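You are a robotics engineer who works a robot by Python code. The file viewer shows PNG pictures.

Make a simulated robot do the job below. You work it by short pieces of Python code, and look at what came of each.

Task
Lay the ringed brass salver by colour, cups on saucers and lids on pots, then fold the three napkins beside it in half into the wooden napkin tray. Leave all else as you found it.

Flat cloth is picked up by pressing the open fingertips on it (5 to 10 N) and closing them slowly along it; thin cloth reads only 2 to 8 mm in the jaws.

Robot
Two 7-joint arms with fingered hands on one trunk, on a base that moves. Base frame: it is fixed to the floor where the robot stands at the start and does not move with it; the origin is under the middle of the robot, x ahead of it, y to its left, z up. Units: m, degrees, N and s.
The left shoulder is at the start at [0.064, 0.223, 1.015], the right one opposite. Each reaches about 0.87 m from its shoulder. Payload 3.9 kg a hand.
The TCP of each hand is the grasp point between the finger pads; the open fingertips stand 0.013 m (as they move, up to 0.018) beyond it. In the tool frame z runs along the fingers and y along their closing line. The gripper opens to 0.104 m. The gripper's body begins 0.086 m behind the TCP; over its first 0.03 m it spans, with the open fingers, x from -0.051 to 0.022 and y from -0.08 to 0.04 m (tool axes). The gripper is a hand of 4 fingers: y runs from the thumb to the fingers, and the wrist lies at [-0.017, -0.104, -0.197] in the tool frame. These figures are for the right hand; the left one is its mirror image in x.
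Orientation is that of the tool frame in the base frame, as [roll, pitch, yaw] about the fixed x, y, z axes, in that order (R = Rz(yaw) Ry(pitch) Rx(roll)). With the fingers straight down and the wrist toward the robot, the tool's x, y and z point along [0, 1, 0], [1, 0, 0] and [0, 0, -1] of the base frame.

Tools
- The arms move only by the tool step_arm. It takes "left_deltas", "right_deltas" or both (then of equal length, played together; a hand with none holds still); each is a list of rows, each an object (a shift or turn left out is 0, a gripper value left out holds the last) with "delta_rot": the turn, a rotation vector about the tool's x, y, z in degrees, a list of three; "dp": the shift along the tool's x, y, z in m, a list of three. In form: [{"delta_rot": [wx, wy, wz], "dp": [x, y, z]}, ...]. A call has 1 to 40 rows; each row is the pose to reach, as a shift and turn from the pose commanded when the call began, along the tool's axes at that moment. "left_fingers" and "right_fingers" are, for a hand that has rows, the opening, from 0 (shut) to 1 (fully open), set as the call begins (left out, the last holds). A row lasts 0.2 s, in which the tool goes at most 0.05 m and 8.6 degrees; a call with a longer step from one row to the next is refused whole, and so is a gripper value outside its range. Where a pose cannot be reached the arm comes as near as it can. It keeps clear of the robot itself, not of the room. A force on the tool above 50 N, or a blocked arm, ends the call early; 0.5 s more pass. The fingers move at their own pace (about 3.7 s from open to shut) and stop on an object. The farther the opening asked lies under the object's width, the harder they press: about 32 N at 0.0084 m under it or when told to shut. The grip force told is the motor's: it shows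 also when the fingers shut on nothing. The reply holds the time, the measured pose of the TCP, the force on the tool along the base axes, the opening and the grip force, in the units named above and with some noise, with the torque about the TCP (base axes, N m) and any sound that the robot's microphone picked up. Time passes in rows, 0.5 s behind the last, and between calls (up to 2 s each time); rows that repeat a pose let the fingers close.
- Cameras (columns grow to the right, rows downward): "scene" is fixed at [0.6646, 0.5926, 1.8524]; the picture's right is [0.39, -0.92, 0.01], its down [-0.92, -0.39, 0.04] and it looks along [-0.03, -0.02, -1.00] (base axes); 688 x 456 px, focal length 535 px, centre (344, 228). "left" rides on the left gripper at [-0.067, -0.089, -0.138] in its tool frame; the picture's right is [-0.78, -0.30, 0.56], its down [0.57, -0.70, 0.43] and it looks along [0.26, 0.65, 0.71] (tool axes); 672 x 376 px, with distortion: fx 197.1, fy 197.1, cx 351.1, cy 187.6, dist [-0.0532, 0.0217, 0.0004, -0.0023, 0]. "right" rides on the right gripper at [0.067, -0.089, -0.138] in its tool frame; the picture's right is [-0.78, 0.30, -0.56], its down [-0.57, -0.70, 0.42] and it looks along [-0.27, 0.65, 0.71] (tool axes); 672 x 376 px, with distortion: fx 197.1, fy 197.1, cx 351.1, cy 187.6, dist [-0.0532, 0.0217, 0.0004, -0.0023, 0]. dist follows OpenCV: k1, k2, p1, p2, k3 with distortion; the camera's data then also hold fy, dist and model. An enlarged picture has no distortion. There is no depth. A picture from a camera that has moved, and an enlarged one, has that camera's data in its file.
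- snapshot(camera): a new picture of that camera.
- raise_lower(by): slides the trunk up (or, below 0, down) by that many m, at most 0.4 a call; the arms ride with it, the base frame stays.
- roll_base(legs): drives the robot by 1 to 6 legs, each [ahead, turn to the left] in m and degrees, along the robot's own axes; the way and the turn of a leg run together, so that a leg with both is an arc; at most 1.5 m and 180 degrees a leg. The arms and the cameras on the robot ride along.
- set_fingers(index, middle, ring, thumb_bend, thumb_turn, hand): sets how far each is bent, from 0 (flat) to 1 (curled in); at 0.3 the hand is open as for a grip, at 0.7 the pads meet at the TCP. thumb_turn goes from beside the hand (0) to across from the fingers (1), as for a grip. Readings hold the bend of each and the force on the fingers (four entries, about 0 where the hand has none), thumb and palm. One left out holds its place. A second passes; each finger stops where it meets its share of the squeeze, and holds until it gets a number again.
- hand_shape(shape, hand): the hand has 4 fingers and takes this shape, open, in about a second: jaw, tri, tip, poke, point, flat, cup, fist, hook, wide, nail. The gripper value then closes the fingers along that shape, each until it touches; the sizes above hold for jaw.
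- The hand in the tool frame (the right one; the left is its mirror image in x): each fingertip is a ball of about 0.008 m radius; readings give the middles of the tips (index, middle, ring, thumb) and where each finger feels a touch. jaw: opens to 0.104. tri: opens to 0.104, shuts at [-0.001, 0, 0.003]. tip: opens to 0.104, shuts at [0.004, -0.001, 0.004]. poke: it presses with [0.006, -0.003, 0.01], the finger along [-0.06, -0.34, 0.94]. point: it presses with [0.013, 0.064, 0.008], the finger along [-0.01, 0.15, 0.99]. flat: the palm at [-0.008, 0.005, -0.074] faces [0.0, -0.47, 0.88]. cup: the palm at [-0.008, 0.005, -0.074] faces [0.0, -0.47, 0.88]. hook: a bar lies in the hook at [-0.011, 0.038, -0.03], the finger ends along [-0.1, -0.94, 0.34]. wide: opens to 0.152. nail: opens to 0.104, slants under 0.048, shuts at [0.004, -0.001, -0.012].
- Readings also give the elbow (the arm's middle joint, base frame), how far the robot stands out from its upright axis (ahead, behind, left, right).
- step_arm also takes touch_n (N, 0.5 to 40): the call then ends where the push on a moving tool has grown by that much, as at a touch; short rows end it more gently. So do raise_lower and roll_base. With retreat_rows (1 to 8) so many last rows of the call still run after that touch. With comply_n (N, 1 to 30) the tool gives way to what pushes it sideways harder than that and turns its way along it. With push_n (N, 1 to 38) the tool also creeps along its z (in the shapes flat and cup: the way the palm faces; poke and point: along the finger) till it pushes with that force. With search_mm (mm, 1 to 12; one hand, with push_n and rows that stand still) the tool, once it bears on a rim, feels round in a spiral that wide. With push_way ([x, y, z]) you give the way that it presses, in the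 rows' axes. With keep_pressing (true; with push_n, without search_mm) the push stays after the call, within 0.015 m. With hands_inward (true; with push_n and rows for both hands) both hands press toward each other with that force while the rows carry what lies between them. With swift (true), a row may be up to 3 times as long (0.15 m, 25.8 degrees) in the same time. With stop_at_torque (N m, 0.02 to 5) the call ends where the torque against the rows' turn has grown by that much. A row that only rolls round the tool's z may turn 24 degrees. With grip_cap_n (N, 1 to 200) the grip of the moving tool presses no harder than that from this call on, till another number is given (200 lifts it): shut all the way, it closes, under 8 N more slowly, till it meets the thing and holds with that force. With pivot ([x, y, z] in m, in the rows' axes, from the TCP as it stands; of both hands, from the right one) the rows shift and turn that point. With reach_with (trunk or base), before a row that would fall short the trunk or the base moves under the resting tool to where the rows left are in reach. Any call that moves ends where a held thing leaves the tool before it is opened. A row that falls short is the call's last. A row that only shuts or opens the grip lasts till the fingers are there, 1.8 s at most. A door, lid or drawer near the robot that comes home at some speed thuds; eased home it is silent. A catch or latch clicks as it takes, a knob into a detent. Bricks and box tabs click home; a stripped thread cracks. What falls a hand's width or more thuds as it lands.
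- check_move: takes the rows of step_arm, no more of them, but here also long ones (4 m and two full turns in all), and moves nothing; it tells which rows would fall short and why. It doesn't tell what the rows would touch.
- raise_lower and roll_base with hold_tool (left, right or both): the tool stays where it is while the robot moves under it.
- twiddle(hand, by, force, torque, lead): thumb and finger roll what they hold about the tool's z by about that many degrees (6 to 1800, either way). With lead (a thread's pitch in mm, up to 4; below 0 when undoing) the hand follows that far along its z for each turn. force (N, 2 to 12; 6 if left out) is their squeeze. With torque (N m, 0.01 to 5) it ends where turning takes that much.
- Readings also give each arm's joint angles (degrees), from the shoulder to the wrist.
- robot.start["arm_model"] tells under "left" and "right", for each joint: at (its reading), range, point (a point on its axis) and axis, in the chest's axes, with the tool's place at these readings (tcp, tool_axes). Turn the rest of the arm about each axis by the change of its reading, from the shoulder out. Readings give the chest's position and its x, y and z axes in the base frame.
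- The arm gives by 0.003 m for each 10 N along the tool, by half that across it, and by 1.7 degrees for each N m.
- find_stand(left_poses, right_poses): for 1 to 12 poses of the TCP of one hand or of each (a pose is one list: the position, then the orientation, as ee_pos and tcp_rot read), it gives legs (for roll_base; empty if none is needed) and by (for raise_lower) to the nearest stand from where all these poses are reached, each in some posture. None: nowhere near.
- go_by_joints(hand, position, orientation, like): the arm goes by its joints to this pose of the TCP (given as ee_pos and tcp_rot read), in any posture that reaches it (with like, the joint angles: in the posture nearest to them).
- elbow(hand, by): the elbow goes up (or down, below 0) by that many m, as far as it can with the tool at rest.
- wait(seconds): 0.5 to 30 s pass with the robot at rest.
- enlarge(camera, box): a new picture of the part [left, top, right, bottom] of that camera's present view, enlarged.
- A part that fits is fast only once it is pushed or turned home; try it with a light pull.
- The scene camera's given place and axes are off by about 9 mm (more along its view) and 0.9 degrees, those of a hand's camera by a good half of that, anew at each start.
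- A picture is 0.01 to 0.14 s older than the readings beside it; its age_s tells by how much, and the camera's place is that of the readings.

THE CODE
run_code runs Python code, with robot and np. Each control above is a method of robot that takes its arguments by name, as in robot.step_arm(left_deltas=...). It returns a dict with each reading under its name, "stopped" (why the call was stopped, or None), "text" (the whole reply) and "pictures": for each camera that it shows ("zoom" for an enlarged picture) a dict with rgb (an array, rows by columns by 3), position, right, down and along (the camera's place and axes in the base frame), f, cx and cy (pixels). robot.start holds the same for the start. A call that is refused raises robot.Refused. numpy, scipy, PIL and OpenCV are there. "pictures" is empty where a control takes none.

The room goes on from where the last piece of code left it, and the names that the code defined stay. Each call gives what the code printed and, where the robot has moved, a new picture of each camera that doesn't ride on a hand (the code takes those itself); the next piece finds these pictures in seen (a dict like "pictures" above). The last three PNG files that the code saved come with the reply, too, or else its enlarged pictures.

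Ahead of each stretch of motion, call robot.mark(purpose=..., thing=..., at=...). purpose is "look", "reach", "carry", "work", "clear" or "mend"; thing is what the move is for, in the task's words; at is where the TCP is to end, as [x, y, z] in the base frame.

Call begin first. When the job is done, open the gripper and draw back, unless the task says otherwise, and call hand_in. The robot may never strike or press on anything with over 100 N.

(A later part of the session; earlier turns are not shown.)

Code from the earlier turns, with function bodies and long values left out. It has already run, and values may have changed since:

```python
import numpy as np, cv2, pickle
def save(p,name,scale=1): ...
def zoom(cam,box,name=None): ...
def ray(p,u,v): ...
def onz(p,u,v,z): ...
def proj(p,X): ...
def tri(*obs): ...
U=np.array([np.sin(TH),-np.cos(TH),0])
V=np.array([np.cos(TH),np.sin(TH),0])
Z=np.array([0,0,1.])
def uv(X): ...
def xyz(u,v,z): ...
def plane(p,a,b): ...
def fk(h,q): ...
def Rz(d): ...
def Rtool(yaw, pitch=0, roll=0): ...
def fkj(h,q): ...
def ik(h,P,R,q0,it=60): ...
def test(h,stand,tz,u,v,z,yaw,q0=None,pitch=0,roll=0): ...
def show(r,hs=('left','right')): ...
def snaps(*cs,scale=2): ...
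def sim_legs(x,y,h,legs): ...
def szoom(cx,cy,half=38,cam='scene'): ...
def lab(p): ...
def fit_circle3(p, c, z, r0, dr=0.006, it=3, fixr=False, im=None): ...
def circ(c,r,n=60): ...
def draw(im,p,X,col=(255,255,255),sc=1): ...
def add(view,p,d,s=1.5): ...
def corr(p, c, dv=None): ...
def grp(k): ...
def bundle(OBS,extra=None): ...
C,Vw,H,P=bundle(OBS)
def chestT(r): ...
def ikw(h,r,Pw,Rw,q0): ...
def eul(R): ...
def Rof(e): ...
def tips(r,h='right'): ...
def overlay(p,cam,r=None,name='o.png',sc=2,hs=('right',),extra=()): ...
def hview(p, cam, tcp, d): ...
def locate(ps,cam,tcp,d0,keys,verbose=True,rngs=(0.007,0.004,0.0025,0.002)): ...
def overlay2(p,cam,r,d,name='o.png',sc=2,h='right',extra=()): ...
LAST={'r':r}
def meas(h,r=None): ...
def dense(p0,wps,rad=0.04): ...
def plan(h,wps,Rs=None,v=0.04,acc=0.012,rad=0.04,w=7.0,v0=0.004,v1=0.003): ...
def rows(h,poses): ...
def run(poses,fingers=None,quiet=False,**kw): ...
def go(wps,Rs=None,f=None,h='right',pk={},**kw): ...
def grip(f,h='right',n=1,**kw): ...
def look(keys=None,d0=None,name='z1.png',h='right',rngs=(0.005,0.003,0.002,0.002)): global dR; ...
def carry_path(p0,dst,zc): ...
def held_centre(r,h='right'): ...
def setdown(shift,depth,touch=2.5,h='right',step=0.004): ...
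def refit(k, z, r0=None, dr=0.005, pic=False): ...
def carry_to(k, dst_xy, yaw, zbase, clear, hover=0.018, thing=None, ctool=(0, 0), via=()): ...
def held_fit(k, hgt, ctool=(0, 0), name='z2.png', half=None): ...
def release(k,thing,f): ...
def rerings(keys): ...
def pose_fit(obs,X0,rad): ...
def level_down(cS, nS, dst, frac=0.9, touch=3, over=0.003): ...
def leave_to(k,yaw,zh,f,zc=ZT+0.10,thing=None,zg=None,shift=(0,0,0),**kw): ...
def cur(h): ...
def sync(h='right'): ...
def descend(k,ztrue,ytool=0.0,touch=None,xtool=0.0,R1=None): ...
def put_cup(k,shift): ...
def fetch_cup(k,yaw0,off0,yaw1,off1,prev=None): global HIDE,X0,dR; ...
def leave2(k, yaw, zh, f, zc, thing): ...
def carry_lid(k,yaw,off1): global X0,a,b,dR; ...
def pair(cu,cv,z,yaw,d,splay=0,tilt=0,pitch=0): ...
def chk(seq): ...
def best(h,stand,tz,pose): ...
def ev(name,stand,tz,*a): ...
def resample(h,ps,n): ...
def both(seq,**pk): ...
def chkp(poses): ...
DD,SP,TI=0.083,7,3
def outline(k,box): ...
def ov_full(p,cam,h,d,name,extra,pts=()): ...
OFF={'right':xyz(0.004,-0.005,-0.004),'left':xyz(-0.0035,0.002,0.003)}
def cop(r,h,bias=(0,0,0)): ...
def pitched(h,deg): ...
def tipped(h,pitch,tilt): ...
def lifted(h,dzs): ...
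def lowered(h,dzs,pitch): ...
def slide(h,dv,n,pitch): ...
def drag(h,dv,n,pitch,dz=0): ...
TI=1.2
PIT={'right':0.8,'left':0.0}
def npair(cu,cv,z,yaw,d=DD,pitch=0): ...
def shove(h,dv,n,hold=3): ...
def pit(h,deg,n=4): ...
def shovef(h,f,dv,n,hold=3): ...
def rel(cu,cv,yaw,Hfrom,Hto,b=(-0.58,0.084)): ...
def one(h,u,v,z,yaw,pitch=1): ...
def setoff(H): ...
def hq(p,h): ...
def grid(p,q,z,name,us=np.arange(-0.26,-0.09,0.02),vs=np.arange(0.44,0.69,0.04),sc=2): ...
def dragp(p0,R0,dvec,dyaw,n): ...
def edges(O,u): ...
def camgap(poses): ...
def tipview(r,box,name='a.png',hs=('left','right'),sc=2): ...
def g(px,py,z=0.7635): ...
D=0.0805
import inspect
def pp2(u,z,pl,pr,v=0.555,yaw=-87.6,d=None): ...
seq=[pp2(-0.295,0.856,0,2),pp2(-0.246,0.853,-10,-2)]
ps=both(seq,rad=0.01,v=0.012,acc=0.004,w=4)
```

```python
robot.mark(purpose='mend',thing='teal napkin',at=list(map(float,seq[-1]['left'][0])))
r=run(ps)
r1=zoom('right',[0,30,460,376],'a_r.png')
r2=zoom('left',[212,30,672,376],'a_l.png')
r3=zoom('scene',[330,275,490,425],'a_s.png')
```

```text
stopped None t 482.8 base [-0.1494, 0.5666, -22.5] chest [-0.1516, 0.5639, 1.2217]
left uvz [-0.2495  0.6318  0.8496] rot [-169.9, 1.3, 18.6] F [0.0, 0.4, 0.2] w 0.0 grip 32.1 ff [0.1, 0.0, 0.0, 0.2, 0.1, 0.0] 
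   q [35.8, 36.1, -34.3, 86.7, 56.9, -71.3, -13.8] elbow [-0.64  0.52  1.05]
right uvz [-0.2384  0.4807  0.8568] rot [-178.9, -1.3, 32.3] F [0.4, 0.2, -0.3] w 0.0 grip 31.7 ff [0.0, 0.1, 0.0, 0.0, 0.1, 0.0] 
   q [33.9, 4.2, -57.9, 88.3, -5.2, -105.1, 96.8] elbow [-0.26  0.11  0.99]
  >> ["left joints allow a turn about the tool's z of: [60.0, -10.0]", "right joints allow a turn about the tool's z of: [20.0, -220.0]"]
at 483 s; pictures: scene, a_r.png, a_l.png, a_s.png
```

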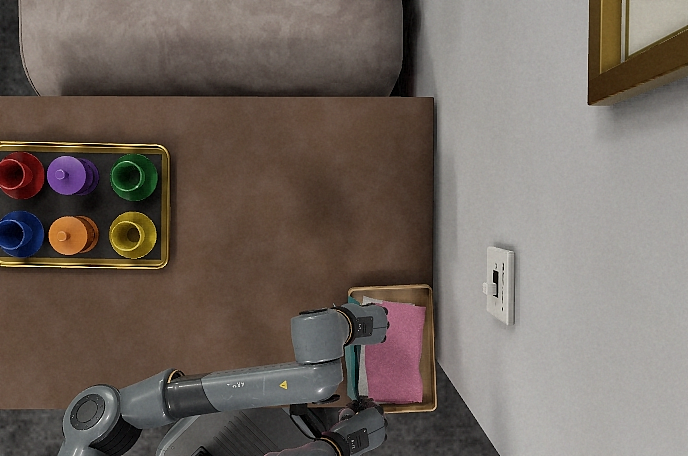

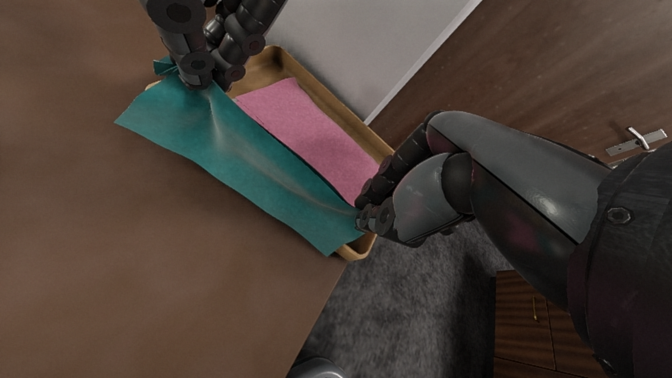

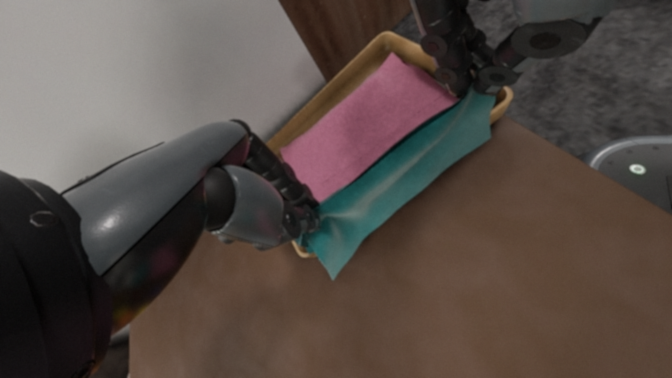

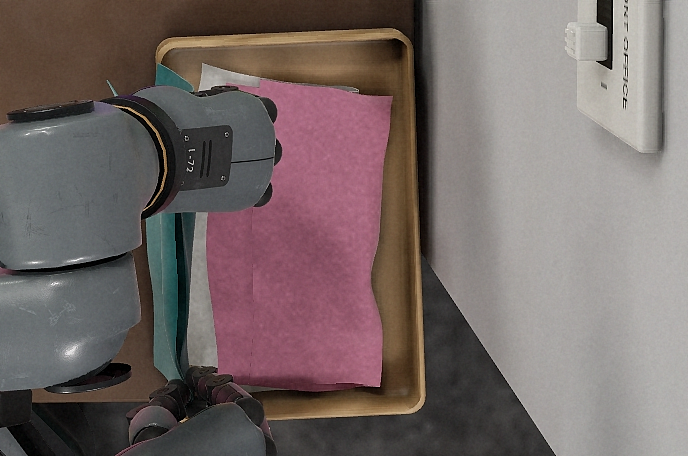

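```python
seq=[pp2(-0.222,0.843,-16,-5),pp2(-0.205,0.824,-20,-8),pp2(-0.197,0.810,-20,-9)]
ps=both(seq,rad=0.01,v=0.012,acc=0.004,w=4)
print(len(ps['left']));ok=chkp(ps);print(camgap(ps))
for h in ('left','right'):
    p,R=seq[-1][h];print(h,'tool z in uvz',np.round([R[:,2]@U,R[:,2]@V,R[2,2]],3),'wrist',np.round(uv(p+OFF[h]+R@np.array([0,-0.104,-0.197])),3), 'back of hand',np.round(uv(p+OFF[h]+R@np.array([0,0.075,-0.08])),3))
```

```text
8
['every row is in reach']
[0.058 0.059 0.06  0.06  0.06  0.059 0.058 0.058]
left tool z in uvz [-0.342  0.008 -0.939] wrist [-0.23   0.642  1.031] back of hand [-0.103  0.629  0.86 ]
right tool z in uvz [-0.144 -0.003 -0.99 ] wrist [-0.267  0.458  1.02 ] back of hand [-0.109  0.487  0.878]
at 483 s; pictures: scene
```

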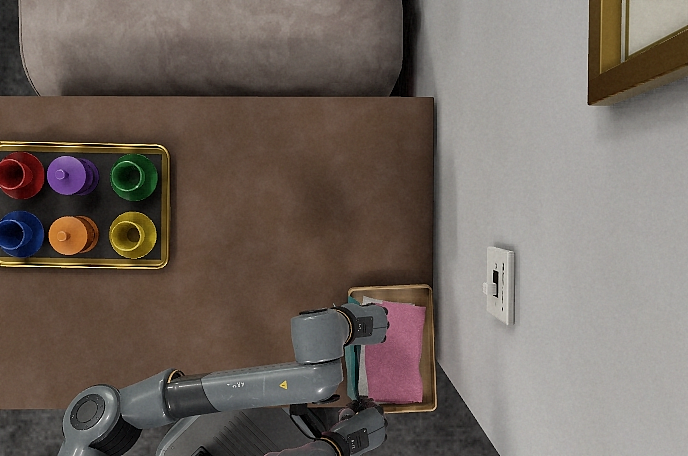

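```python
robot.mark(purpose='carry',thing='teal napkin',at=list(map(float,seq[-1]['left'][0])))
r=run(ps)
r1=zoom('right',[0,30,460,376],'a_r.png')
r2=zoom('left',[212,30,672,376],'a_l.png')
r3=zoom('scene',[330,275,490,425],'a_s.png')
```

```text
stopped None t 485.0 base [-0.1494, 0.5666, -22.5] chest [-0.1517, 0.5639, 1.2216]
left uvz [-0.2002  0.6321  0.8066] rot [-160.2, 1.3, 18.6] F [-0.4, 0.1, 0.4] w 0.0 grip 31.8 ff [0.1, 0.0, 0.1, 0.0, 0.0, 0.0] 
   q [49.8, 23.2, -43.1, 59.5, 55.8, -71.1, -16.9] elbow [-0.55  0.51  1.07]
right uvz [-0.1898  0.4799  0.8138] rot [-171.9, -1.3, 32.6] F [0.4, 0.2, -0.3] w 0.0 grip 32.4 ff [0.0, 0.1, 0.0, 0.0, 0.0, 0.0] 
   q [37.7, 12.0, -57.9, 84.1, 9.1, -95.2, 97.5] elbow [-0.22  0.1   1.  ]
  >> ["left joints allow a turn about the tool's z of: [20.0, -10.0]", "right joints allow a turn about the tool's z of: [30.0, -170.0]"]
at 485 s; pictures: scene, a_r.png, a_l.png, a_s.png
```

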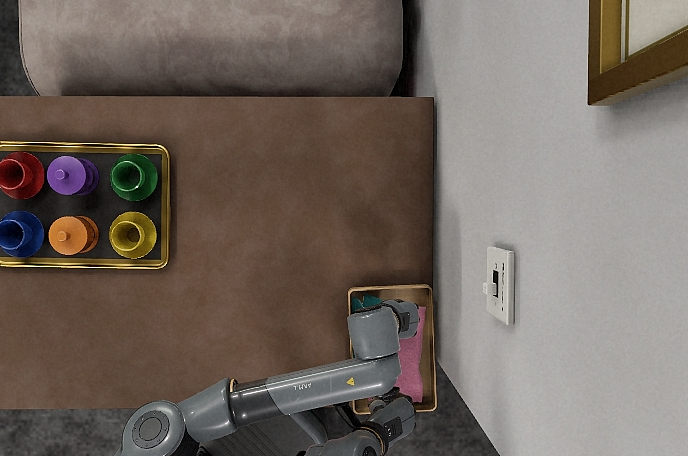

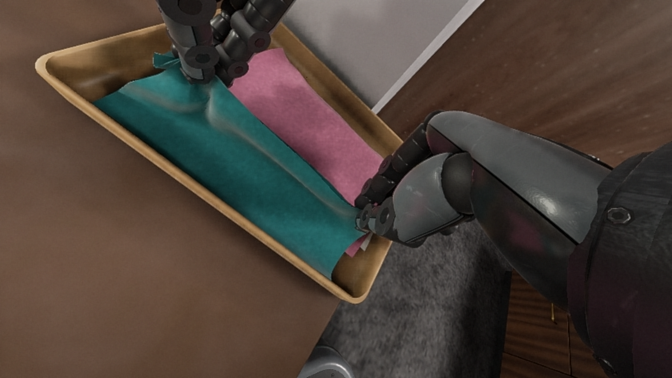

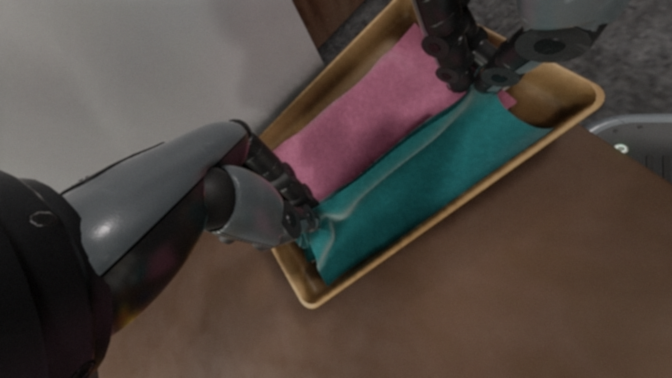

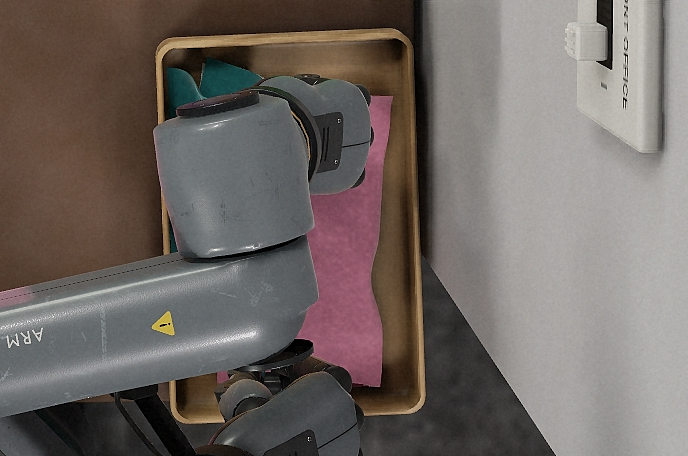

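```python
r1=zoom('right',[40,50,220,160],'a_r.png')
r2=zoom('left',[380,170,510,300],'a_l.png')
r3=zoom('scene',[342,280,418,330],'a_s.png')
```

```text
at 485 s; pictures: a_r.png, a_l.png, a_s.png
```

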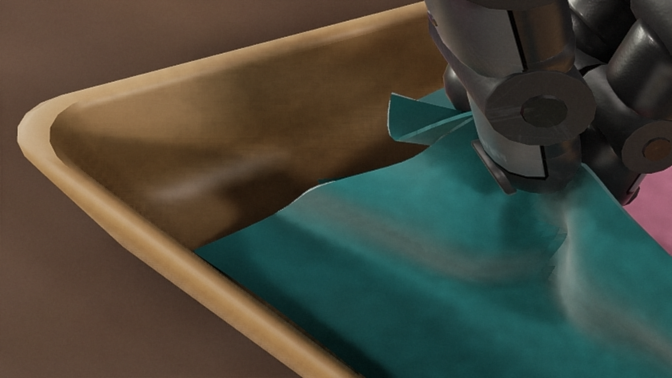

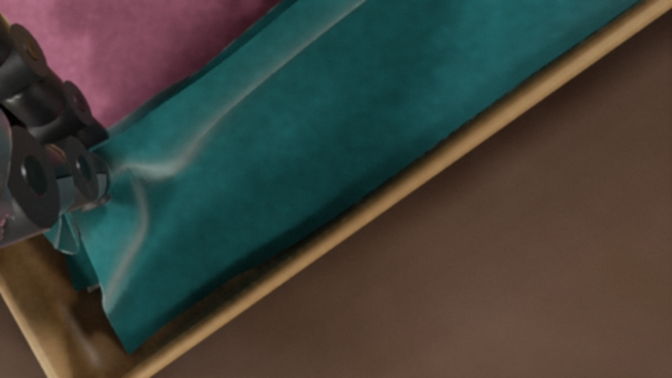

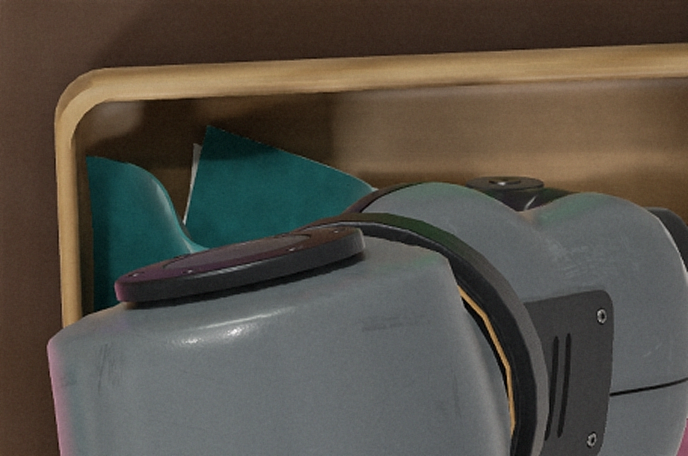

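```python
r1=zoom('right',[190,190,300,290],'a_r.png')
r2=zoom('left',[500,70,630,190],'a_l.png')
r3=zoom('scene',[345,375,415,420],'a_s.png')
```

```text
at 485 s; pictures: a_r.png, a_l.png, a_s.png
```

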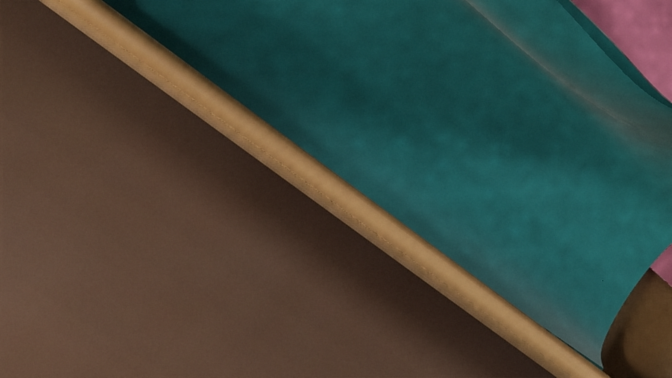

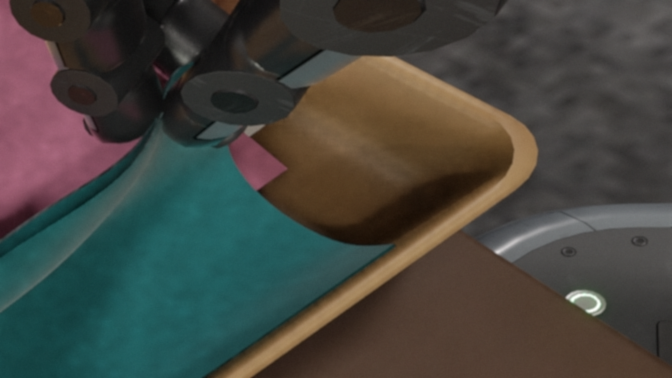

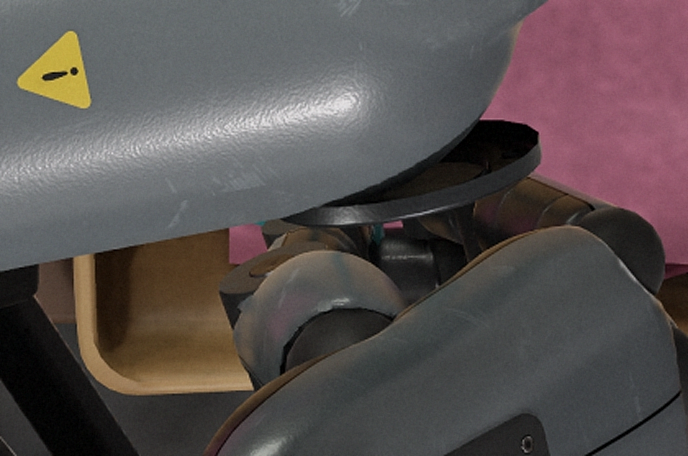

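```python
def pp3(ul,zl,pl,ur,zr,pr,v=0.555,yaw=-87.6,d=None):
    d=d or D
    return {'left':npair(ul,v,zl,yaw,d=d,pitch=pl)['left'],'right':npair(ur,v,zr,yaw,d=d,pitch=pr)['right']}
seq=[pp3(-0.176,0.805,-25,-0.172,0.806,-22)]
ps=both(seq,rad=0.01,v=0.008,acc=0.004,w=3)
print(len(ps['left']));ok=chkp(ps);print(camgap(ps))
for h in ('left','right'):
    p,R=seq[-1][h];print(h,'tool z in uvz',np.round([R[:,2]@U,R[:,2]@V,R[2,2]],3),'wrist',np.round(uv(p+OFF[h]+R@np.array([0,-0.104,-0.197])),3), 'back of hand',np.round(uv(p+OFF[h]+R@np.array([0,0.055,-0.08])),3),np.round(uv(p+OFF[h]+R@np.array([0,0.045,-0.025])),3))
am=robot.start['arm_model']
print({h:[j['range'] for j in am[h]['joints']] if 'joints' in am[h] else am[h].keys() for h in am})
```

```text
5
['every row is in reach']
[0.054 0.05  0.047 0.044 0.042]
left tool z in uvz [-0.423  0.015 -0.906] wrist [-0.19   0.641  1.027] back of hand [-0.096  0.63   0.854] [-0.128  0.631  0.809]
right tool z in uvz [-0.36  -0.04  -0.932] wrist [-0.193  0.466  1.027] back of hand [-0.089  0.487  0.861] [-0.118  0.483  0.813]
{'left': dict_keys(['at', 'range', 'point', 'axis', 'slides', 'tcp', 'tool_axes']), 'right': dict_keys(['at', 'range', 'point', 'axis', 'slides', 'tcp', 'tool_axes'])}
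at 485 s; pictures: scene
```

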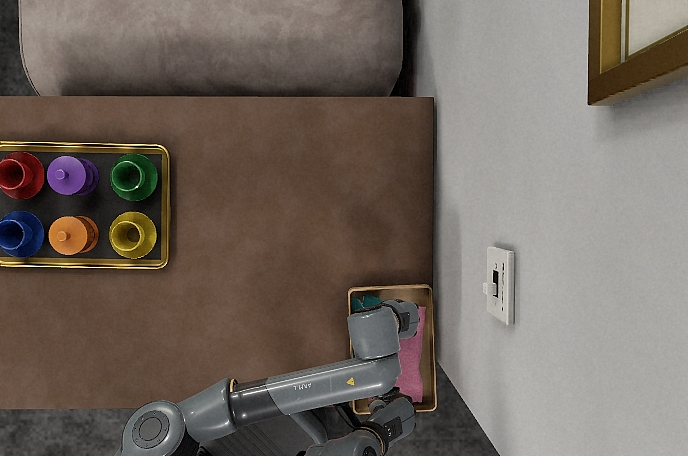

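```python
seq=[pp3(-0.176,0.805,-25,-0.172,0.806,-15)]
ps=both(seq,rad=0.01,v=0.008,acc=0.004,w=3)
ok=chkp(ps);g=camgap(ps);print(g)
if ok and g.min()>0.047:
    robot.mark(purpose='carry',thing='teal napkin',at=list(map(float,seq[-1]['left'][0])))
    r=run(ps)
    r1=zoom('right',[0,30,460,376],'a_r.png')
    r2=zoom('left',[212,30,672,376],'a_l.png')
    r3=zoom('scene',[342,275,450,345],'a_s.png')
```

```text
['every row is in reach']
[0.056 0.054 0.052 0.051]
stopped None t 486.3 base [-0.1495, 0.5666, -22.5] chest [-0.1519, 0.5638, 1.2216]
left uvz [-0.1797  0.6314  0.8014] rot [-155.0, 1.1, 18.4] F [-0.5, 0.1, 0.4] w 0.0 grip 31.6 ff [0.0, 0.1, 0.0, 0.0, 0.0, 0.0] 
   q [59.4, 14.4, -46.6, 39.8, 57.8, -70.6, -21.2] elbow [-0.49  0.48  1.1 ]
right uvz [-0.1646  0.4807  0.8095] rot [-166.1, -1.5, 32.5] F [0.2, 0.1, -0.6] w 0.0 grip 32.0 ff [0.1, 0.0, 0.0, 0.0, 0.1, 0.1] 
   q [38.6, 13.0, -53.1, 80.9, 15.2, -92.2, 92.5] elbow [-0.21  0.1   1.01]
  >> ["left joints allow a turn about the tool's z of: [0.0, -10.0]", "right joints allow a turn about the tool's z of: [30.0, -150.0]"]
at 487 s; pictures: scene, a_r.png, a_l.png, a_s.png
```

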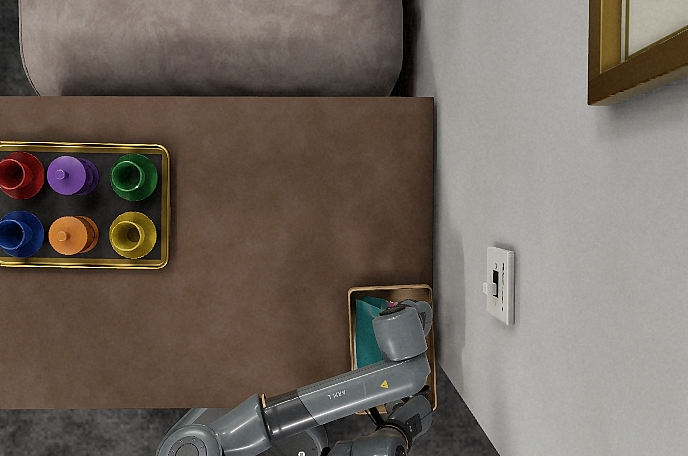

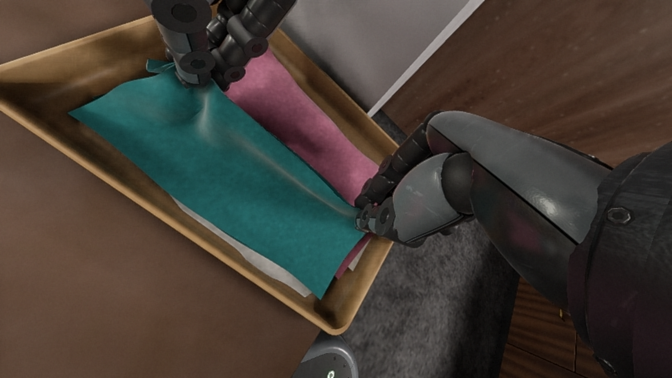

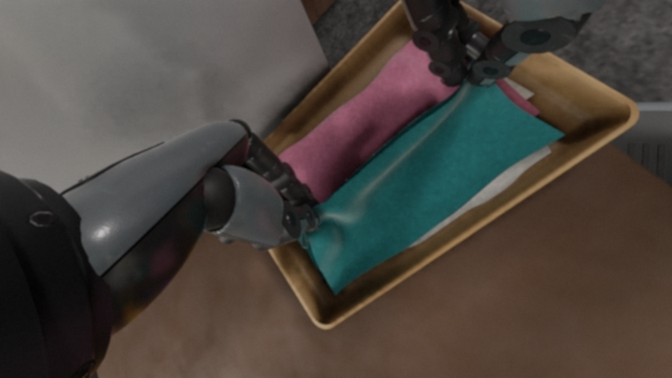

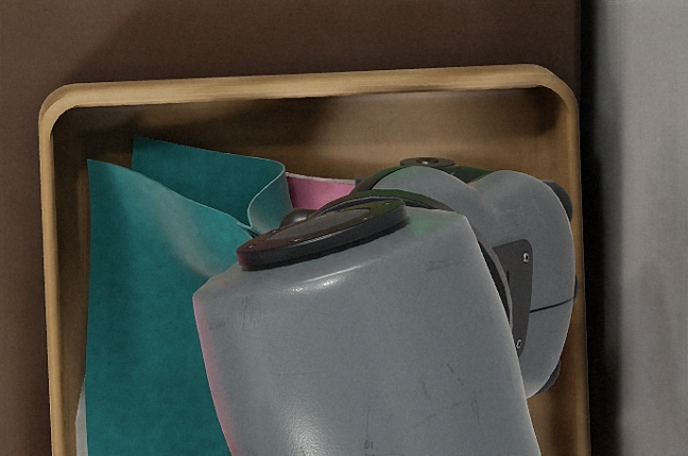

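```python
seq=[pp3(-0.167,0.802,-20,-0.163,0.802,-13)]
ps=both(seq,rad=0.01,v=0.006,acc=0.004,w=3)
ok=chkp(ps);g=camgap(ps);print(g)
if ok and g.min()>0.047:
    robot.mark(purpose='carry',thing='teal napkin',at=list(map(float,seq[-1]['left'][0])))
    r=run(ps)
    r1=zoom('right',[0,30,460,376],'a_r.png')
    r2=zoom('left',[212,30,672,376],'a_l.png')
    r3=zoom('scene',[342,275,450,345],'a_s.png')
```

```text
['every row is in reach']
[0.05 0.05]
stopped None t 489.6 base [-0.1494, 0.5666, -22.4] chest [-0.1518, 0.5641, 1.2216]
left uvz [-0.1708  0.632   0.7988] rot [-159.9, 1.0, 18.3] F [-0.5, 0.6, 0.3] w 0.0 grip 31.4 ff [0.1, 0.0, 0.0, 0.0, 0.0, 0.1] 
   q [56.7, 16.1, -44.8, 44.1, 57.6, -67.3, -21.3] elbow [-0.5   0.49  1.09]
right uvz [-0.1553  0.4803  0.8055] rot [-167.9, -1.1, 32.6] F [0.4, 0.3, -0.3] w 0.0 grip 31.8 ff [0.0, 0.0, 0.1, 0.1, 0.0, 0.0] 
   q [38.8, 13.3, -53.8, 79.9, 13.9, -91.3, 92.6] elbow [-0.21  0.1   1.01]
  >> ["left joints allow a turn about the tool's z of: [10.0, -10.0]", "right joints allow a turn about the tool's z of: [30.0, -140.0]"]
at 490 s; pictures: scene, a_r.png, a_l.png, a_s.png
```

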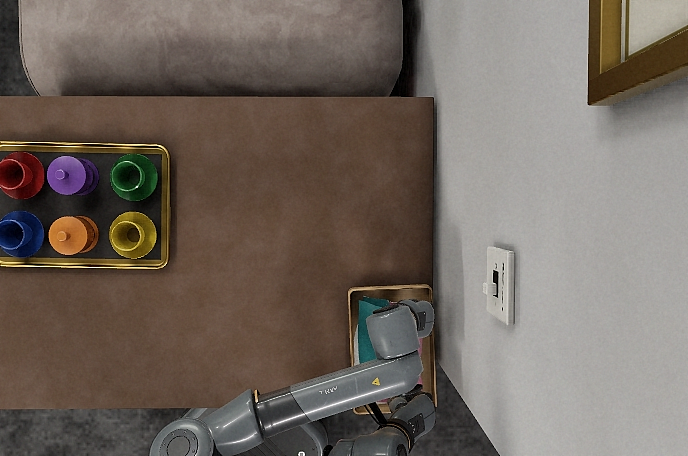

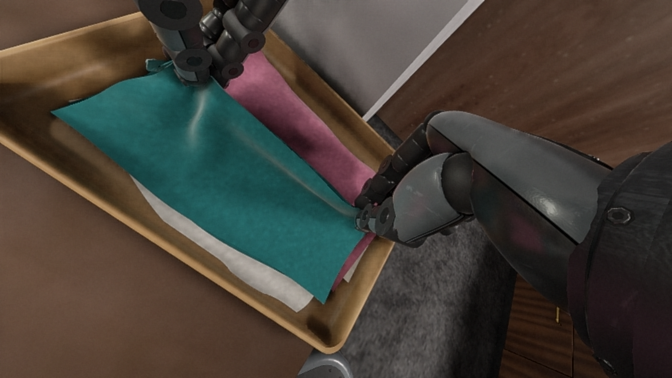

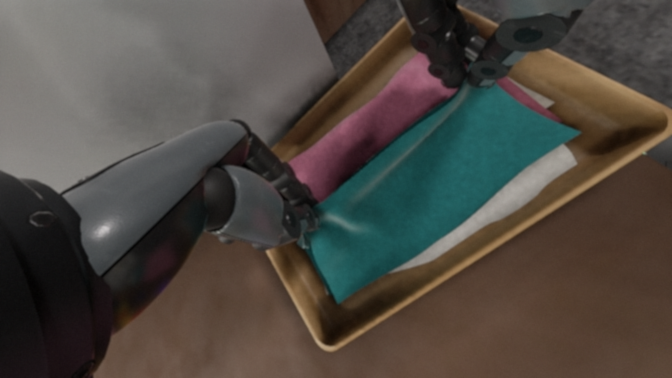

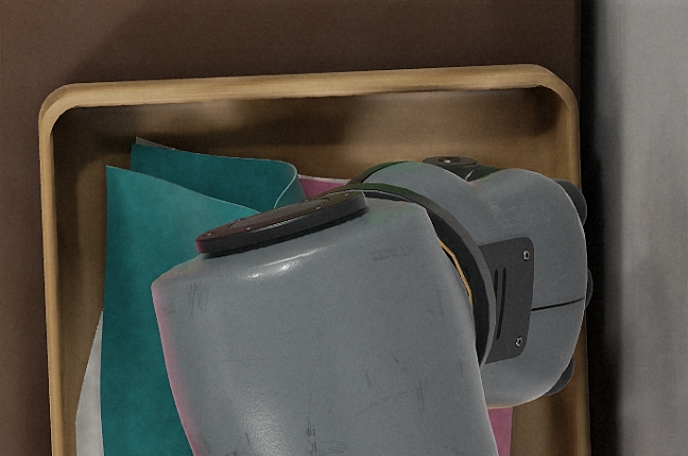

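```python
r1=zoom('right',[170,190,290,275],'a_r.png')
r2=zoom('left',[500,70,630,190],'a_l.png')
r3=zoom('left',[380,180,500,310],'a_l2.png')
```

```text
at 492 s; pictures: a_r.png, a_l.png, a_l2.png
```

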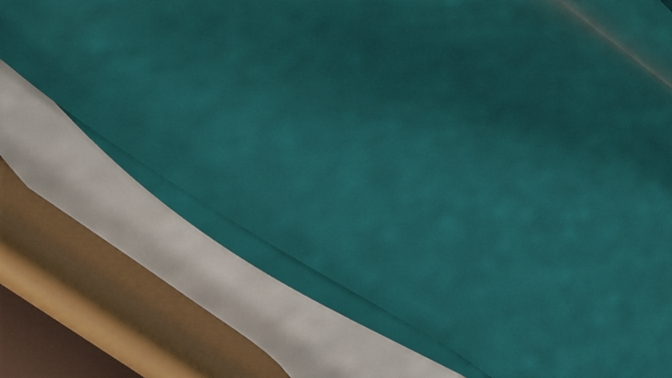

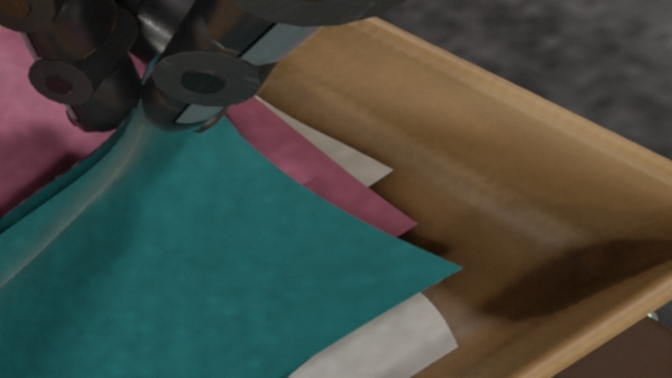

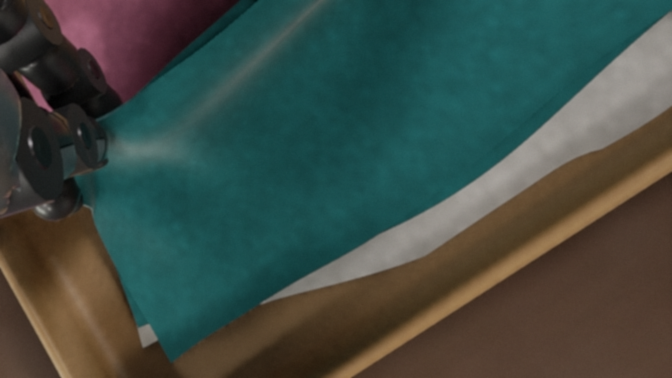

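```python
seq=[pp3(-0.156,0.799,-4,-0.156,0.799,-2)]
ps=both(seq,rad=0.01,v=0.006,acc=0.004,w=4)
ok=chkp(ps);g=camgap(ps);print(g)
if ok and g.min()>0.047:
    robot.mark(purpose='carry',thing='teal napkin',at=list(map(float,seq[-1]['left'][0])))
    r=run(ps)
    r3=zoom('scene',[342,275,450,345],'a_s0.png')
    r1=zoom('right',[0,30,460,376],'a_r0.png')
    r2=zoom('left',[212,30,672,376],'a_l0.png')
```

```text
['every row is in reach']
[0.051 0.052 0.053 0.055]
stopped None t 492.8 base [-0.1494, 0.5666, -22.4] chest [-0.1519, 0.5645, 1.2216]
left uvz [-0.1606  0.6329  0.7961] rot [-176.0, 1.0, 18.3] F [-0.2, 0.0, 0.0] w 0.0 grip 32.3 ff [0.0, 0.0, 0.0, 0.0, 0.1, 0.0] 
   q [45.6, 22.2, -38.6, 59.8, 57.9, -56.5, -23.2] elbow [-0.56  0.5   1.05]
right uvz [-0.1496  0.4801  0.8033] rot [-179.0, -1.2, 32.5] F [0.7, 0.3, -0.1] w 0.0 grip 32.3 ff [0.0, 0.0, 0.1, 0.0, 0.0, 0.0] 
   q [38.1, 13.7, -59.8, 80.1, 3.8, -90.9, 98.3] elbow [-0.21  0.1   1.01]
  >> ["left joints allow a turn about the tool's z of: [20.0, -20.0]", "right joints allow a turn about the tool's z of: [40.0, -160.0]"]
at 493 s; pictures: scene, a_s0.png, a_r0.png, a_l0.png
```

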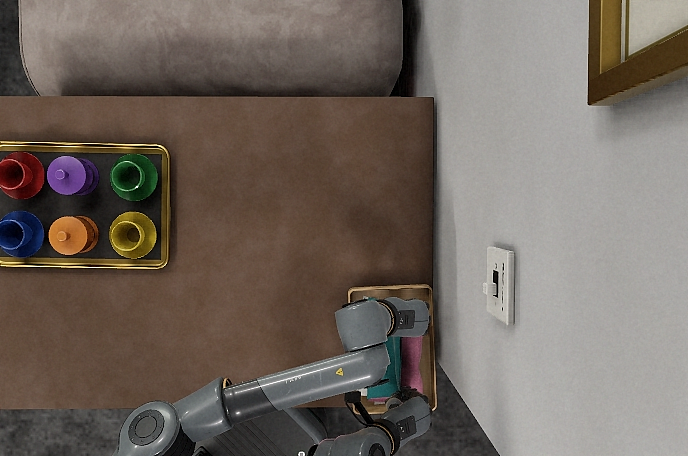

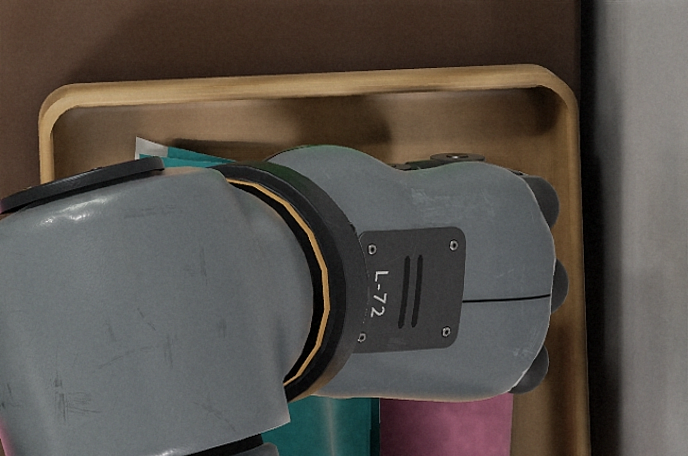

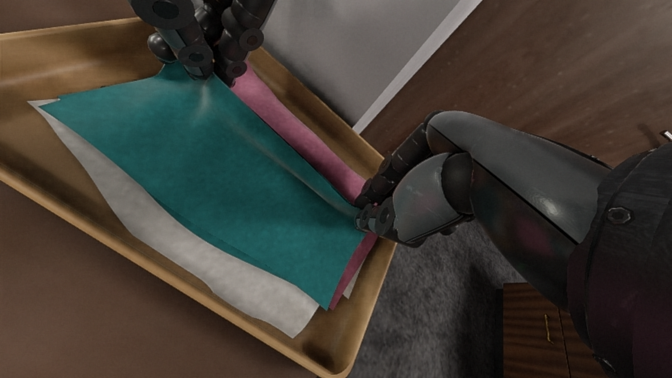

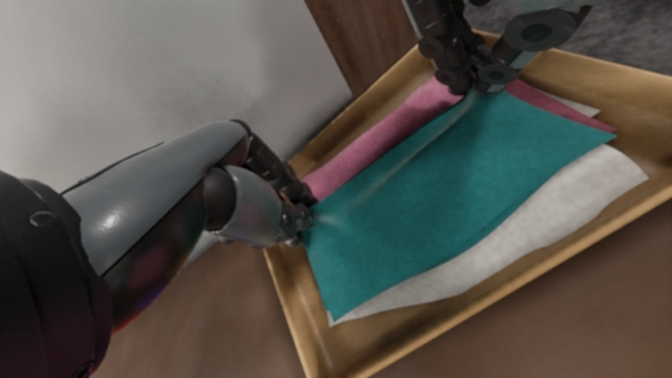

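```python
offs=[(0,0),(0,0),(0,.001),(.001,.002),(.003,.005),(.006,.010),(.007,.018),(.005,.028),(-.003,.038),(-.014,.044)]
ps={}
for h in ('left','right'):
    p,R=cur(h);ps[h]=[(p+U*a+Z*b,R) for a,b in offs]
if chkp(ps):
    robot.mark(purpose='clear',thing='teal napkin',at=list(map(float,ps['left'][-1][0])))
    r=run(ps,fingers={'left':0.17,'right':0.17})
    r3=zoom('scene',[330,275,490,425],'a_s0.png')
    r1=zoom('right',[0,30,460,376],'a_r0.png')
    r2=zoom('left',[212,30,672,376],'a_l0.png')
```

```text
['every row is in reach']
stopped None t 496.1 base [-0.1494, 0.5666, -22.4] chest [-0.1514, 0.5636, 1.2216]
left uvz [-0.1734  0.6328  0.8396] rot [-175.9, 1.0, 18.2] F [0.1, 0.5, 0.1] w 0.0186 grip 0.1 ff [0.0, 0.1, 0.1, 0.0, 0.1, 0.1] 
   q [43.6, 27.0, -36.4, 71.0, 57.1, -62.6, -18.5] elbow [-0.58  0.51  1.05]
right uvz [-0.1622  0.48    0.8464] rot [-178.9, -1.2, 32.4] F [0.4, -0.2, -0.3] w 0.0173 grip 0.0 ff [0.0, 0.0, 0.0, 0.1, 0.0, 0.0] 
   q [39.6, 14.2, -58.3, 86.6, 5.0, -97.9, 97.3] elbow [-0.21  0.1   1.01]
  >> ["left joints allow a turn about the tool's z of: [30.0, -10.0]", "right joints allow a turn about the tool's z of: [40.0, -180.0]"]
at 496 s; pictures: scene, a_s0.png, a_r0.png, a_l0.png
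```

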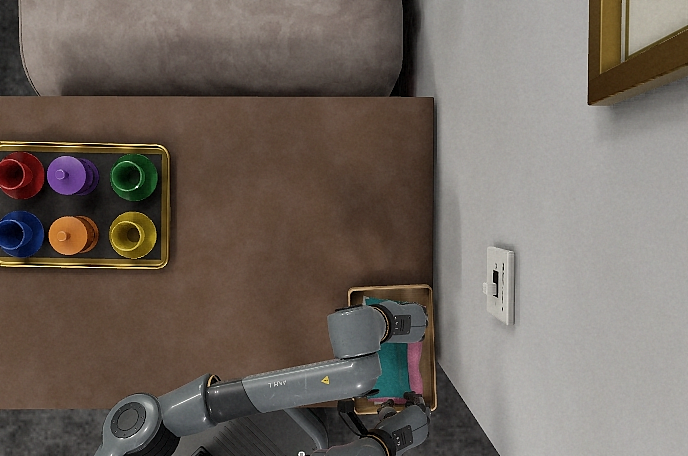

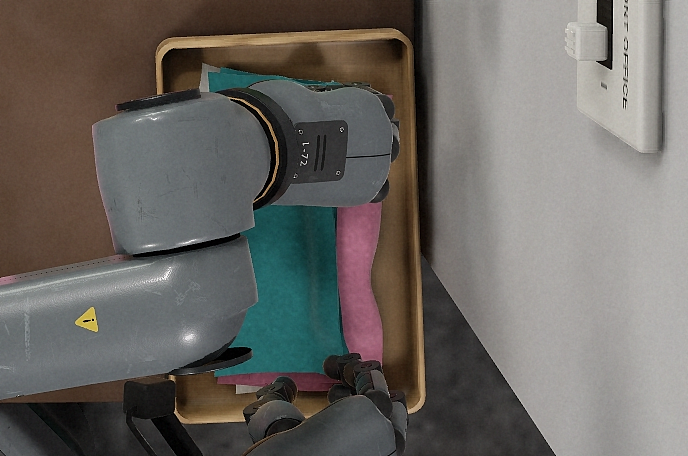

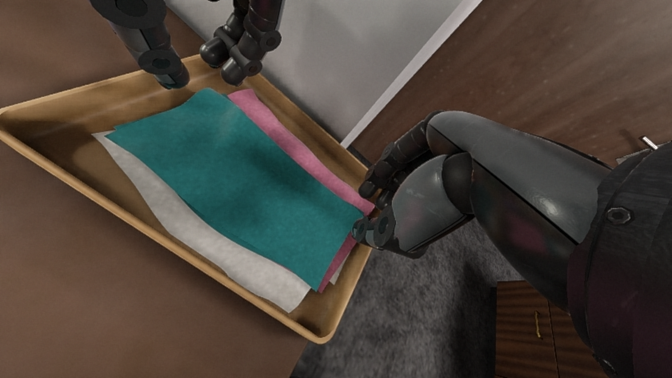

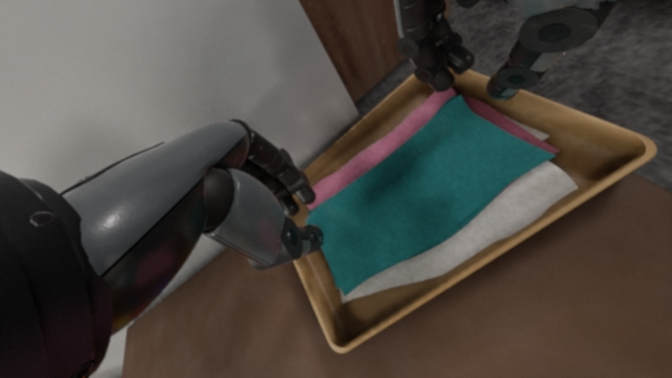

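```python
seq=[npair(-0.235,0.535,0.858,-78,d=0.082,pitch=2),npair(-0.33,0.425,0.875,-47.8,d=0.09,pitch=2)]
ps=both(seq,rad=0.04,v=0.02,acc=0.006,w=4)
ok=chkp(ps);g=camgap(ps);print(len(g),g)
if ok and g.min()>0.045:
    robot.mark(purpose='clear',thing='napkin tray',at=list(map(float,ps['left'][-1][0])))
    r=run(ps,fingers={'left':1.0,'right':1.0})
    r3=zoom('scene',[330,275,450,425],'a_s0.png')
    r4=zoom('scene',[0,120,240,290],'a_s1.png')
    r1=robot.snapshot(camera='left')['pictures']['left'];save(r1,'a_l0.png')
```

```text
['every row is in reach']
17 [0.055 0.056 0.056 0.059 0.062 0.063 0.062 0.061 0.061 0.061 0.062 0.064 0.066 0.069 0.072 0.074 0.076]
stopped None t 499.9 base [-0.1494, 0.5666, -22.5] chest [-0.1519, 0.5644, 1.2216]
left uvz [-0.3911  0.4886  0.8717] rot [177.8, 1.1, 58.4] F [0.0, 0.5, 0.0] w 0.1014 grip 0.0 ff [0.0, 0.0, 0.0, 0.0, 0.0, 0.1] 
   q [-12.5, 37.0, -31.8, 137.9, 1.8, -71.9, 37.3] elbow [-0.83  0.38  0.98]
right uvz [-0.2657  0.3638  0.8785] rot [177.2, -1.2, 72.1] F [0.5, 0.3, -0.3] w 0.1011 grip 0.1 ff [0.0, 0.0, 0.0, 0.1, 0.2, 0.0] 
   q [26.4, 39.8, -69.9, 130.0, -1.4, -87.7, 78.8] elbow [-0.16 -0.04  1.02]
  >> ["left joints allow a turn about the tool's z of: [250.0, -30.0]", "right joints allow a turn about the tool's z of: [40.0, -270.0]"]
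at 500 s; pictures: scene, a_s0.png, a_s1.png, a_l0.png
```

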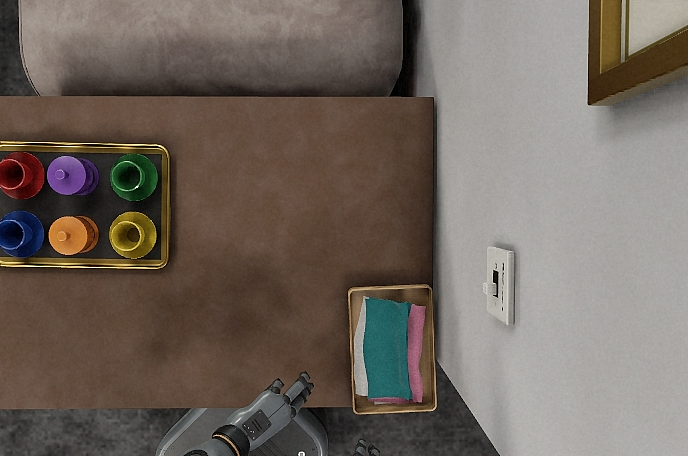

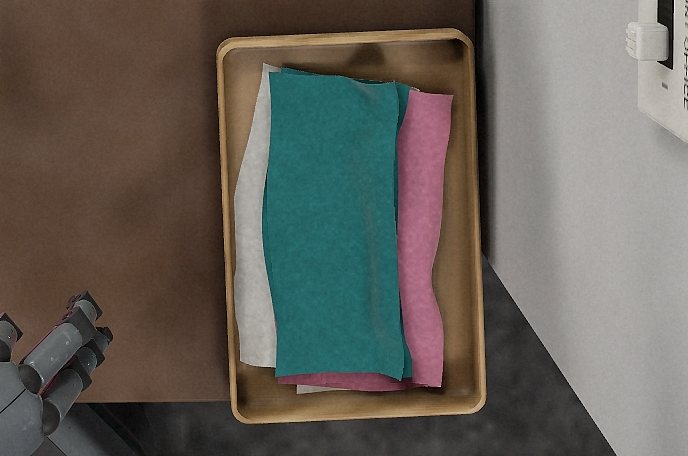

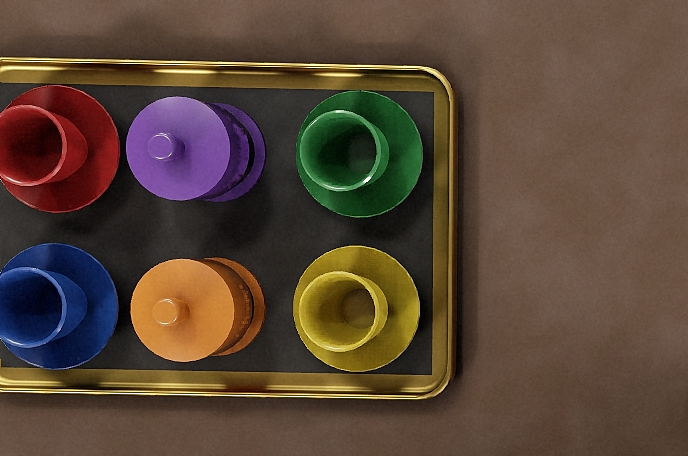

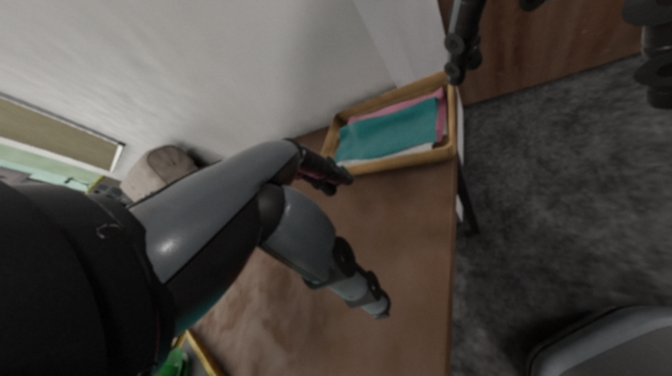

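```python
pr=robot.snapshot(camera='right')['pictures']['right'];save(pr,'a_r0.png')
z1=zoom('left',[325,75,465,175],'a_l1.png')
z2=zoom('scene',[352,288,432,408],'a_s2.png')
```

```text
at 500 s; pictures: a_r0.png, a_l1.png, a_s2.png
```

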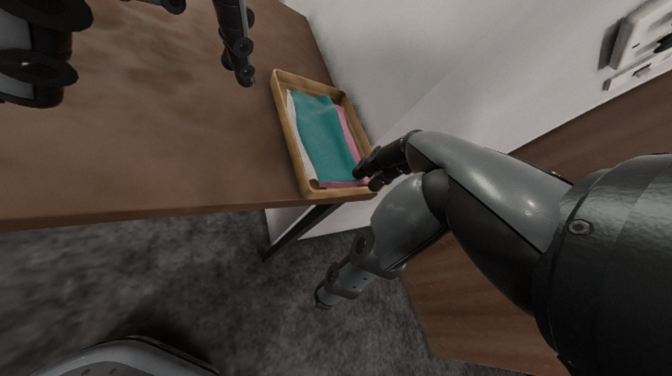

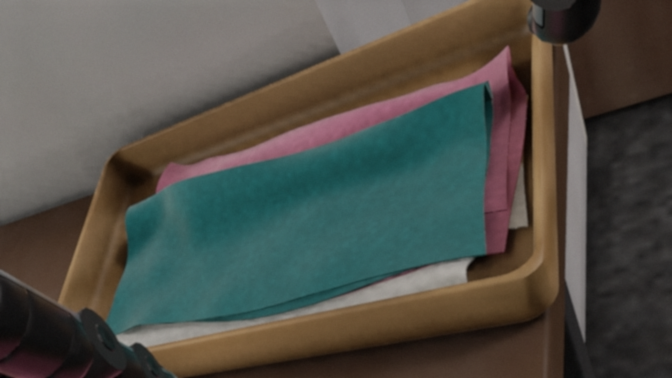

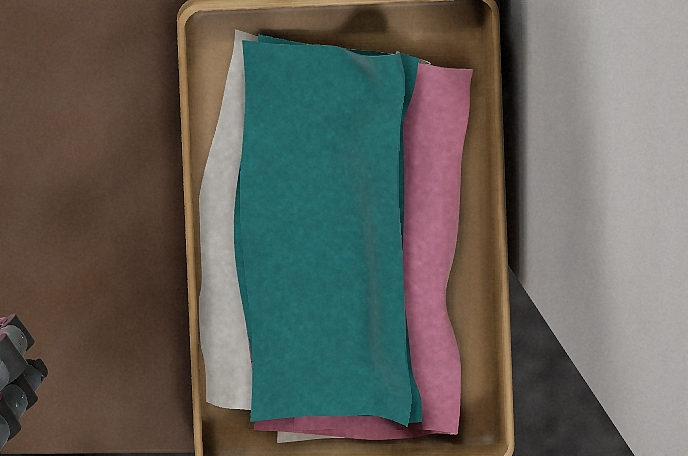

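```python
z3=zoom('right',[265,65,395,205],'a_r1.png')
z4=zoom('right',[300,130,380,200],'a_r2.png')
z5=zoom('left',[415,78,455,118],'a_l2.png')
```

```text
at 500 s; pictures: a_r1.png, a_r2.png, a_l2.png
```

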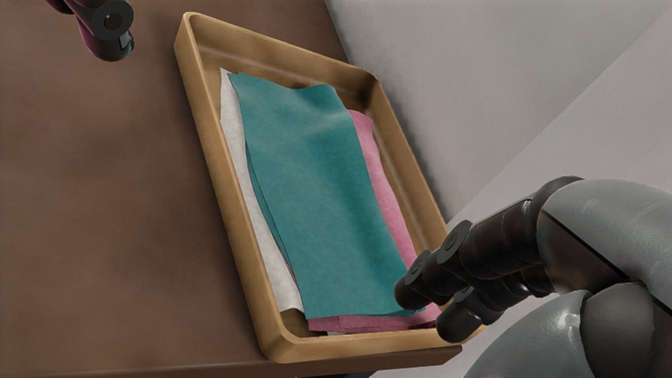

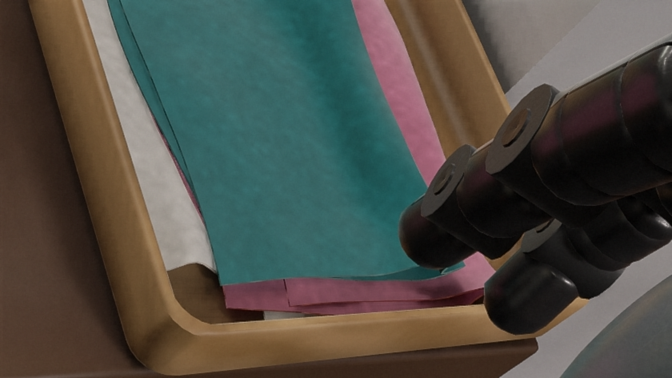

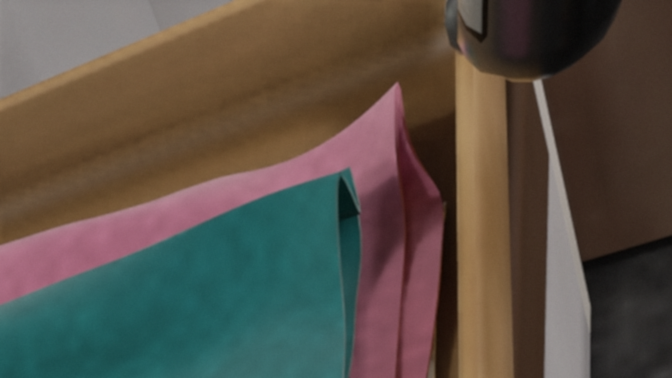

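```python
S=corr(z2,C['S']);Rr_=hq(z3,'right');Lq=hq(z5,'left');L1=hq(z1,'left')
for nm,obs in {'far fold top':((S,401,54),(Rr_,330,85)),'far upper corner':((S,243,41),(Rr_,228,73)),'far lower corner':((S,258,36),(Rr_,241,72)),'near fold top':((S,407,427),(Lq,341,174)),'near upper corner':((S,251,421),(Rr_,305,318)),'pink near fold':((S,459,435),(Lq,398,84)),'white far':((S,235,29),(Rr_,221,68))}.items():
    X,e=tri(*obs);print(nm,np.round(uv(X),4),e)
```

```text
far fold top [-0.1488  0.6573  0.7871] [0.0057, 0.0057]
far upper corner [-0.2288  0.6597  0.7692] [0.0024, 0.0024]
far lower corner [-0.22    0.6624  0.7714] [0.0015, 0.0015]
near fold top [-0.1421  0.4587  0.7957] [0.0012, 0.0012]
near upper corner [-0.2249  0.4544  0.7719] [0.0026, 0.0026]
pink near fold [-0.1136  0.452   0.7891] [0.0015, 0.0015]
white far [-0.2326  0.6657  0.7673] [0.0019, 0.0019]
at 500 s; pictures: none, as the robot has not moved
```

Request:
hand_in()

```text
Handed in.
```

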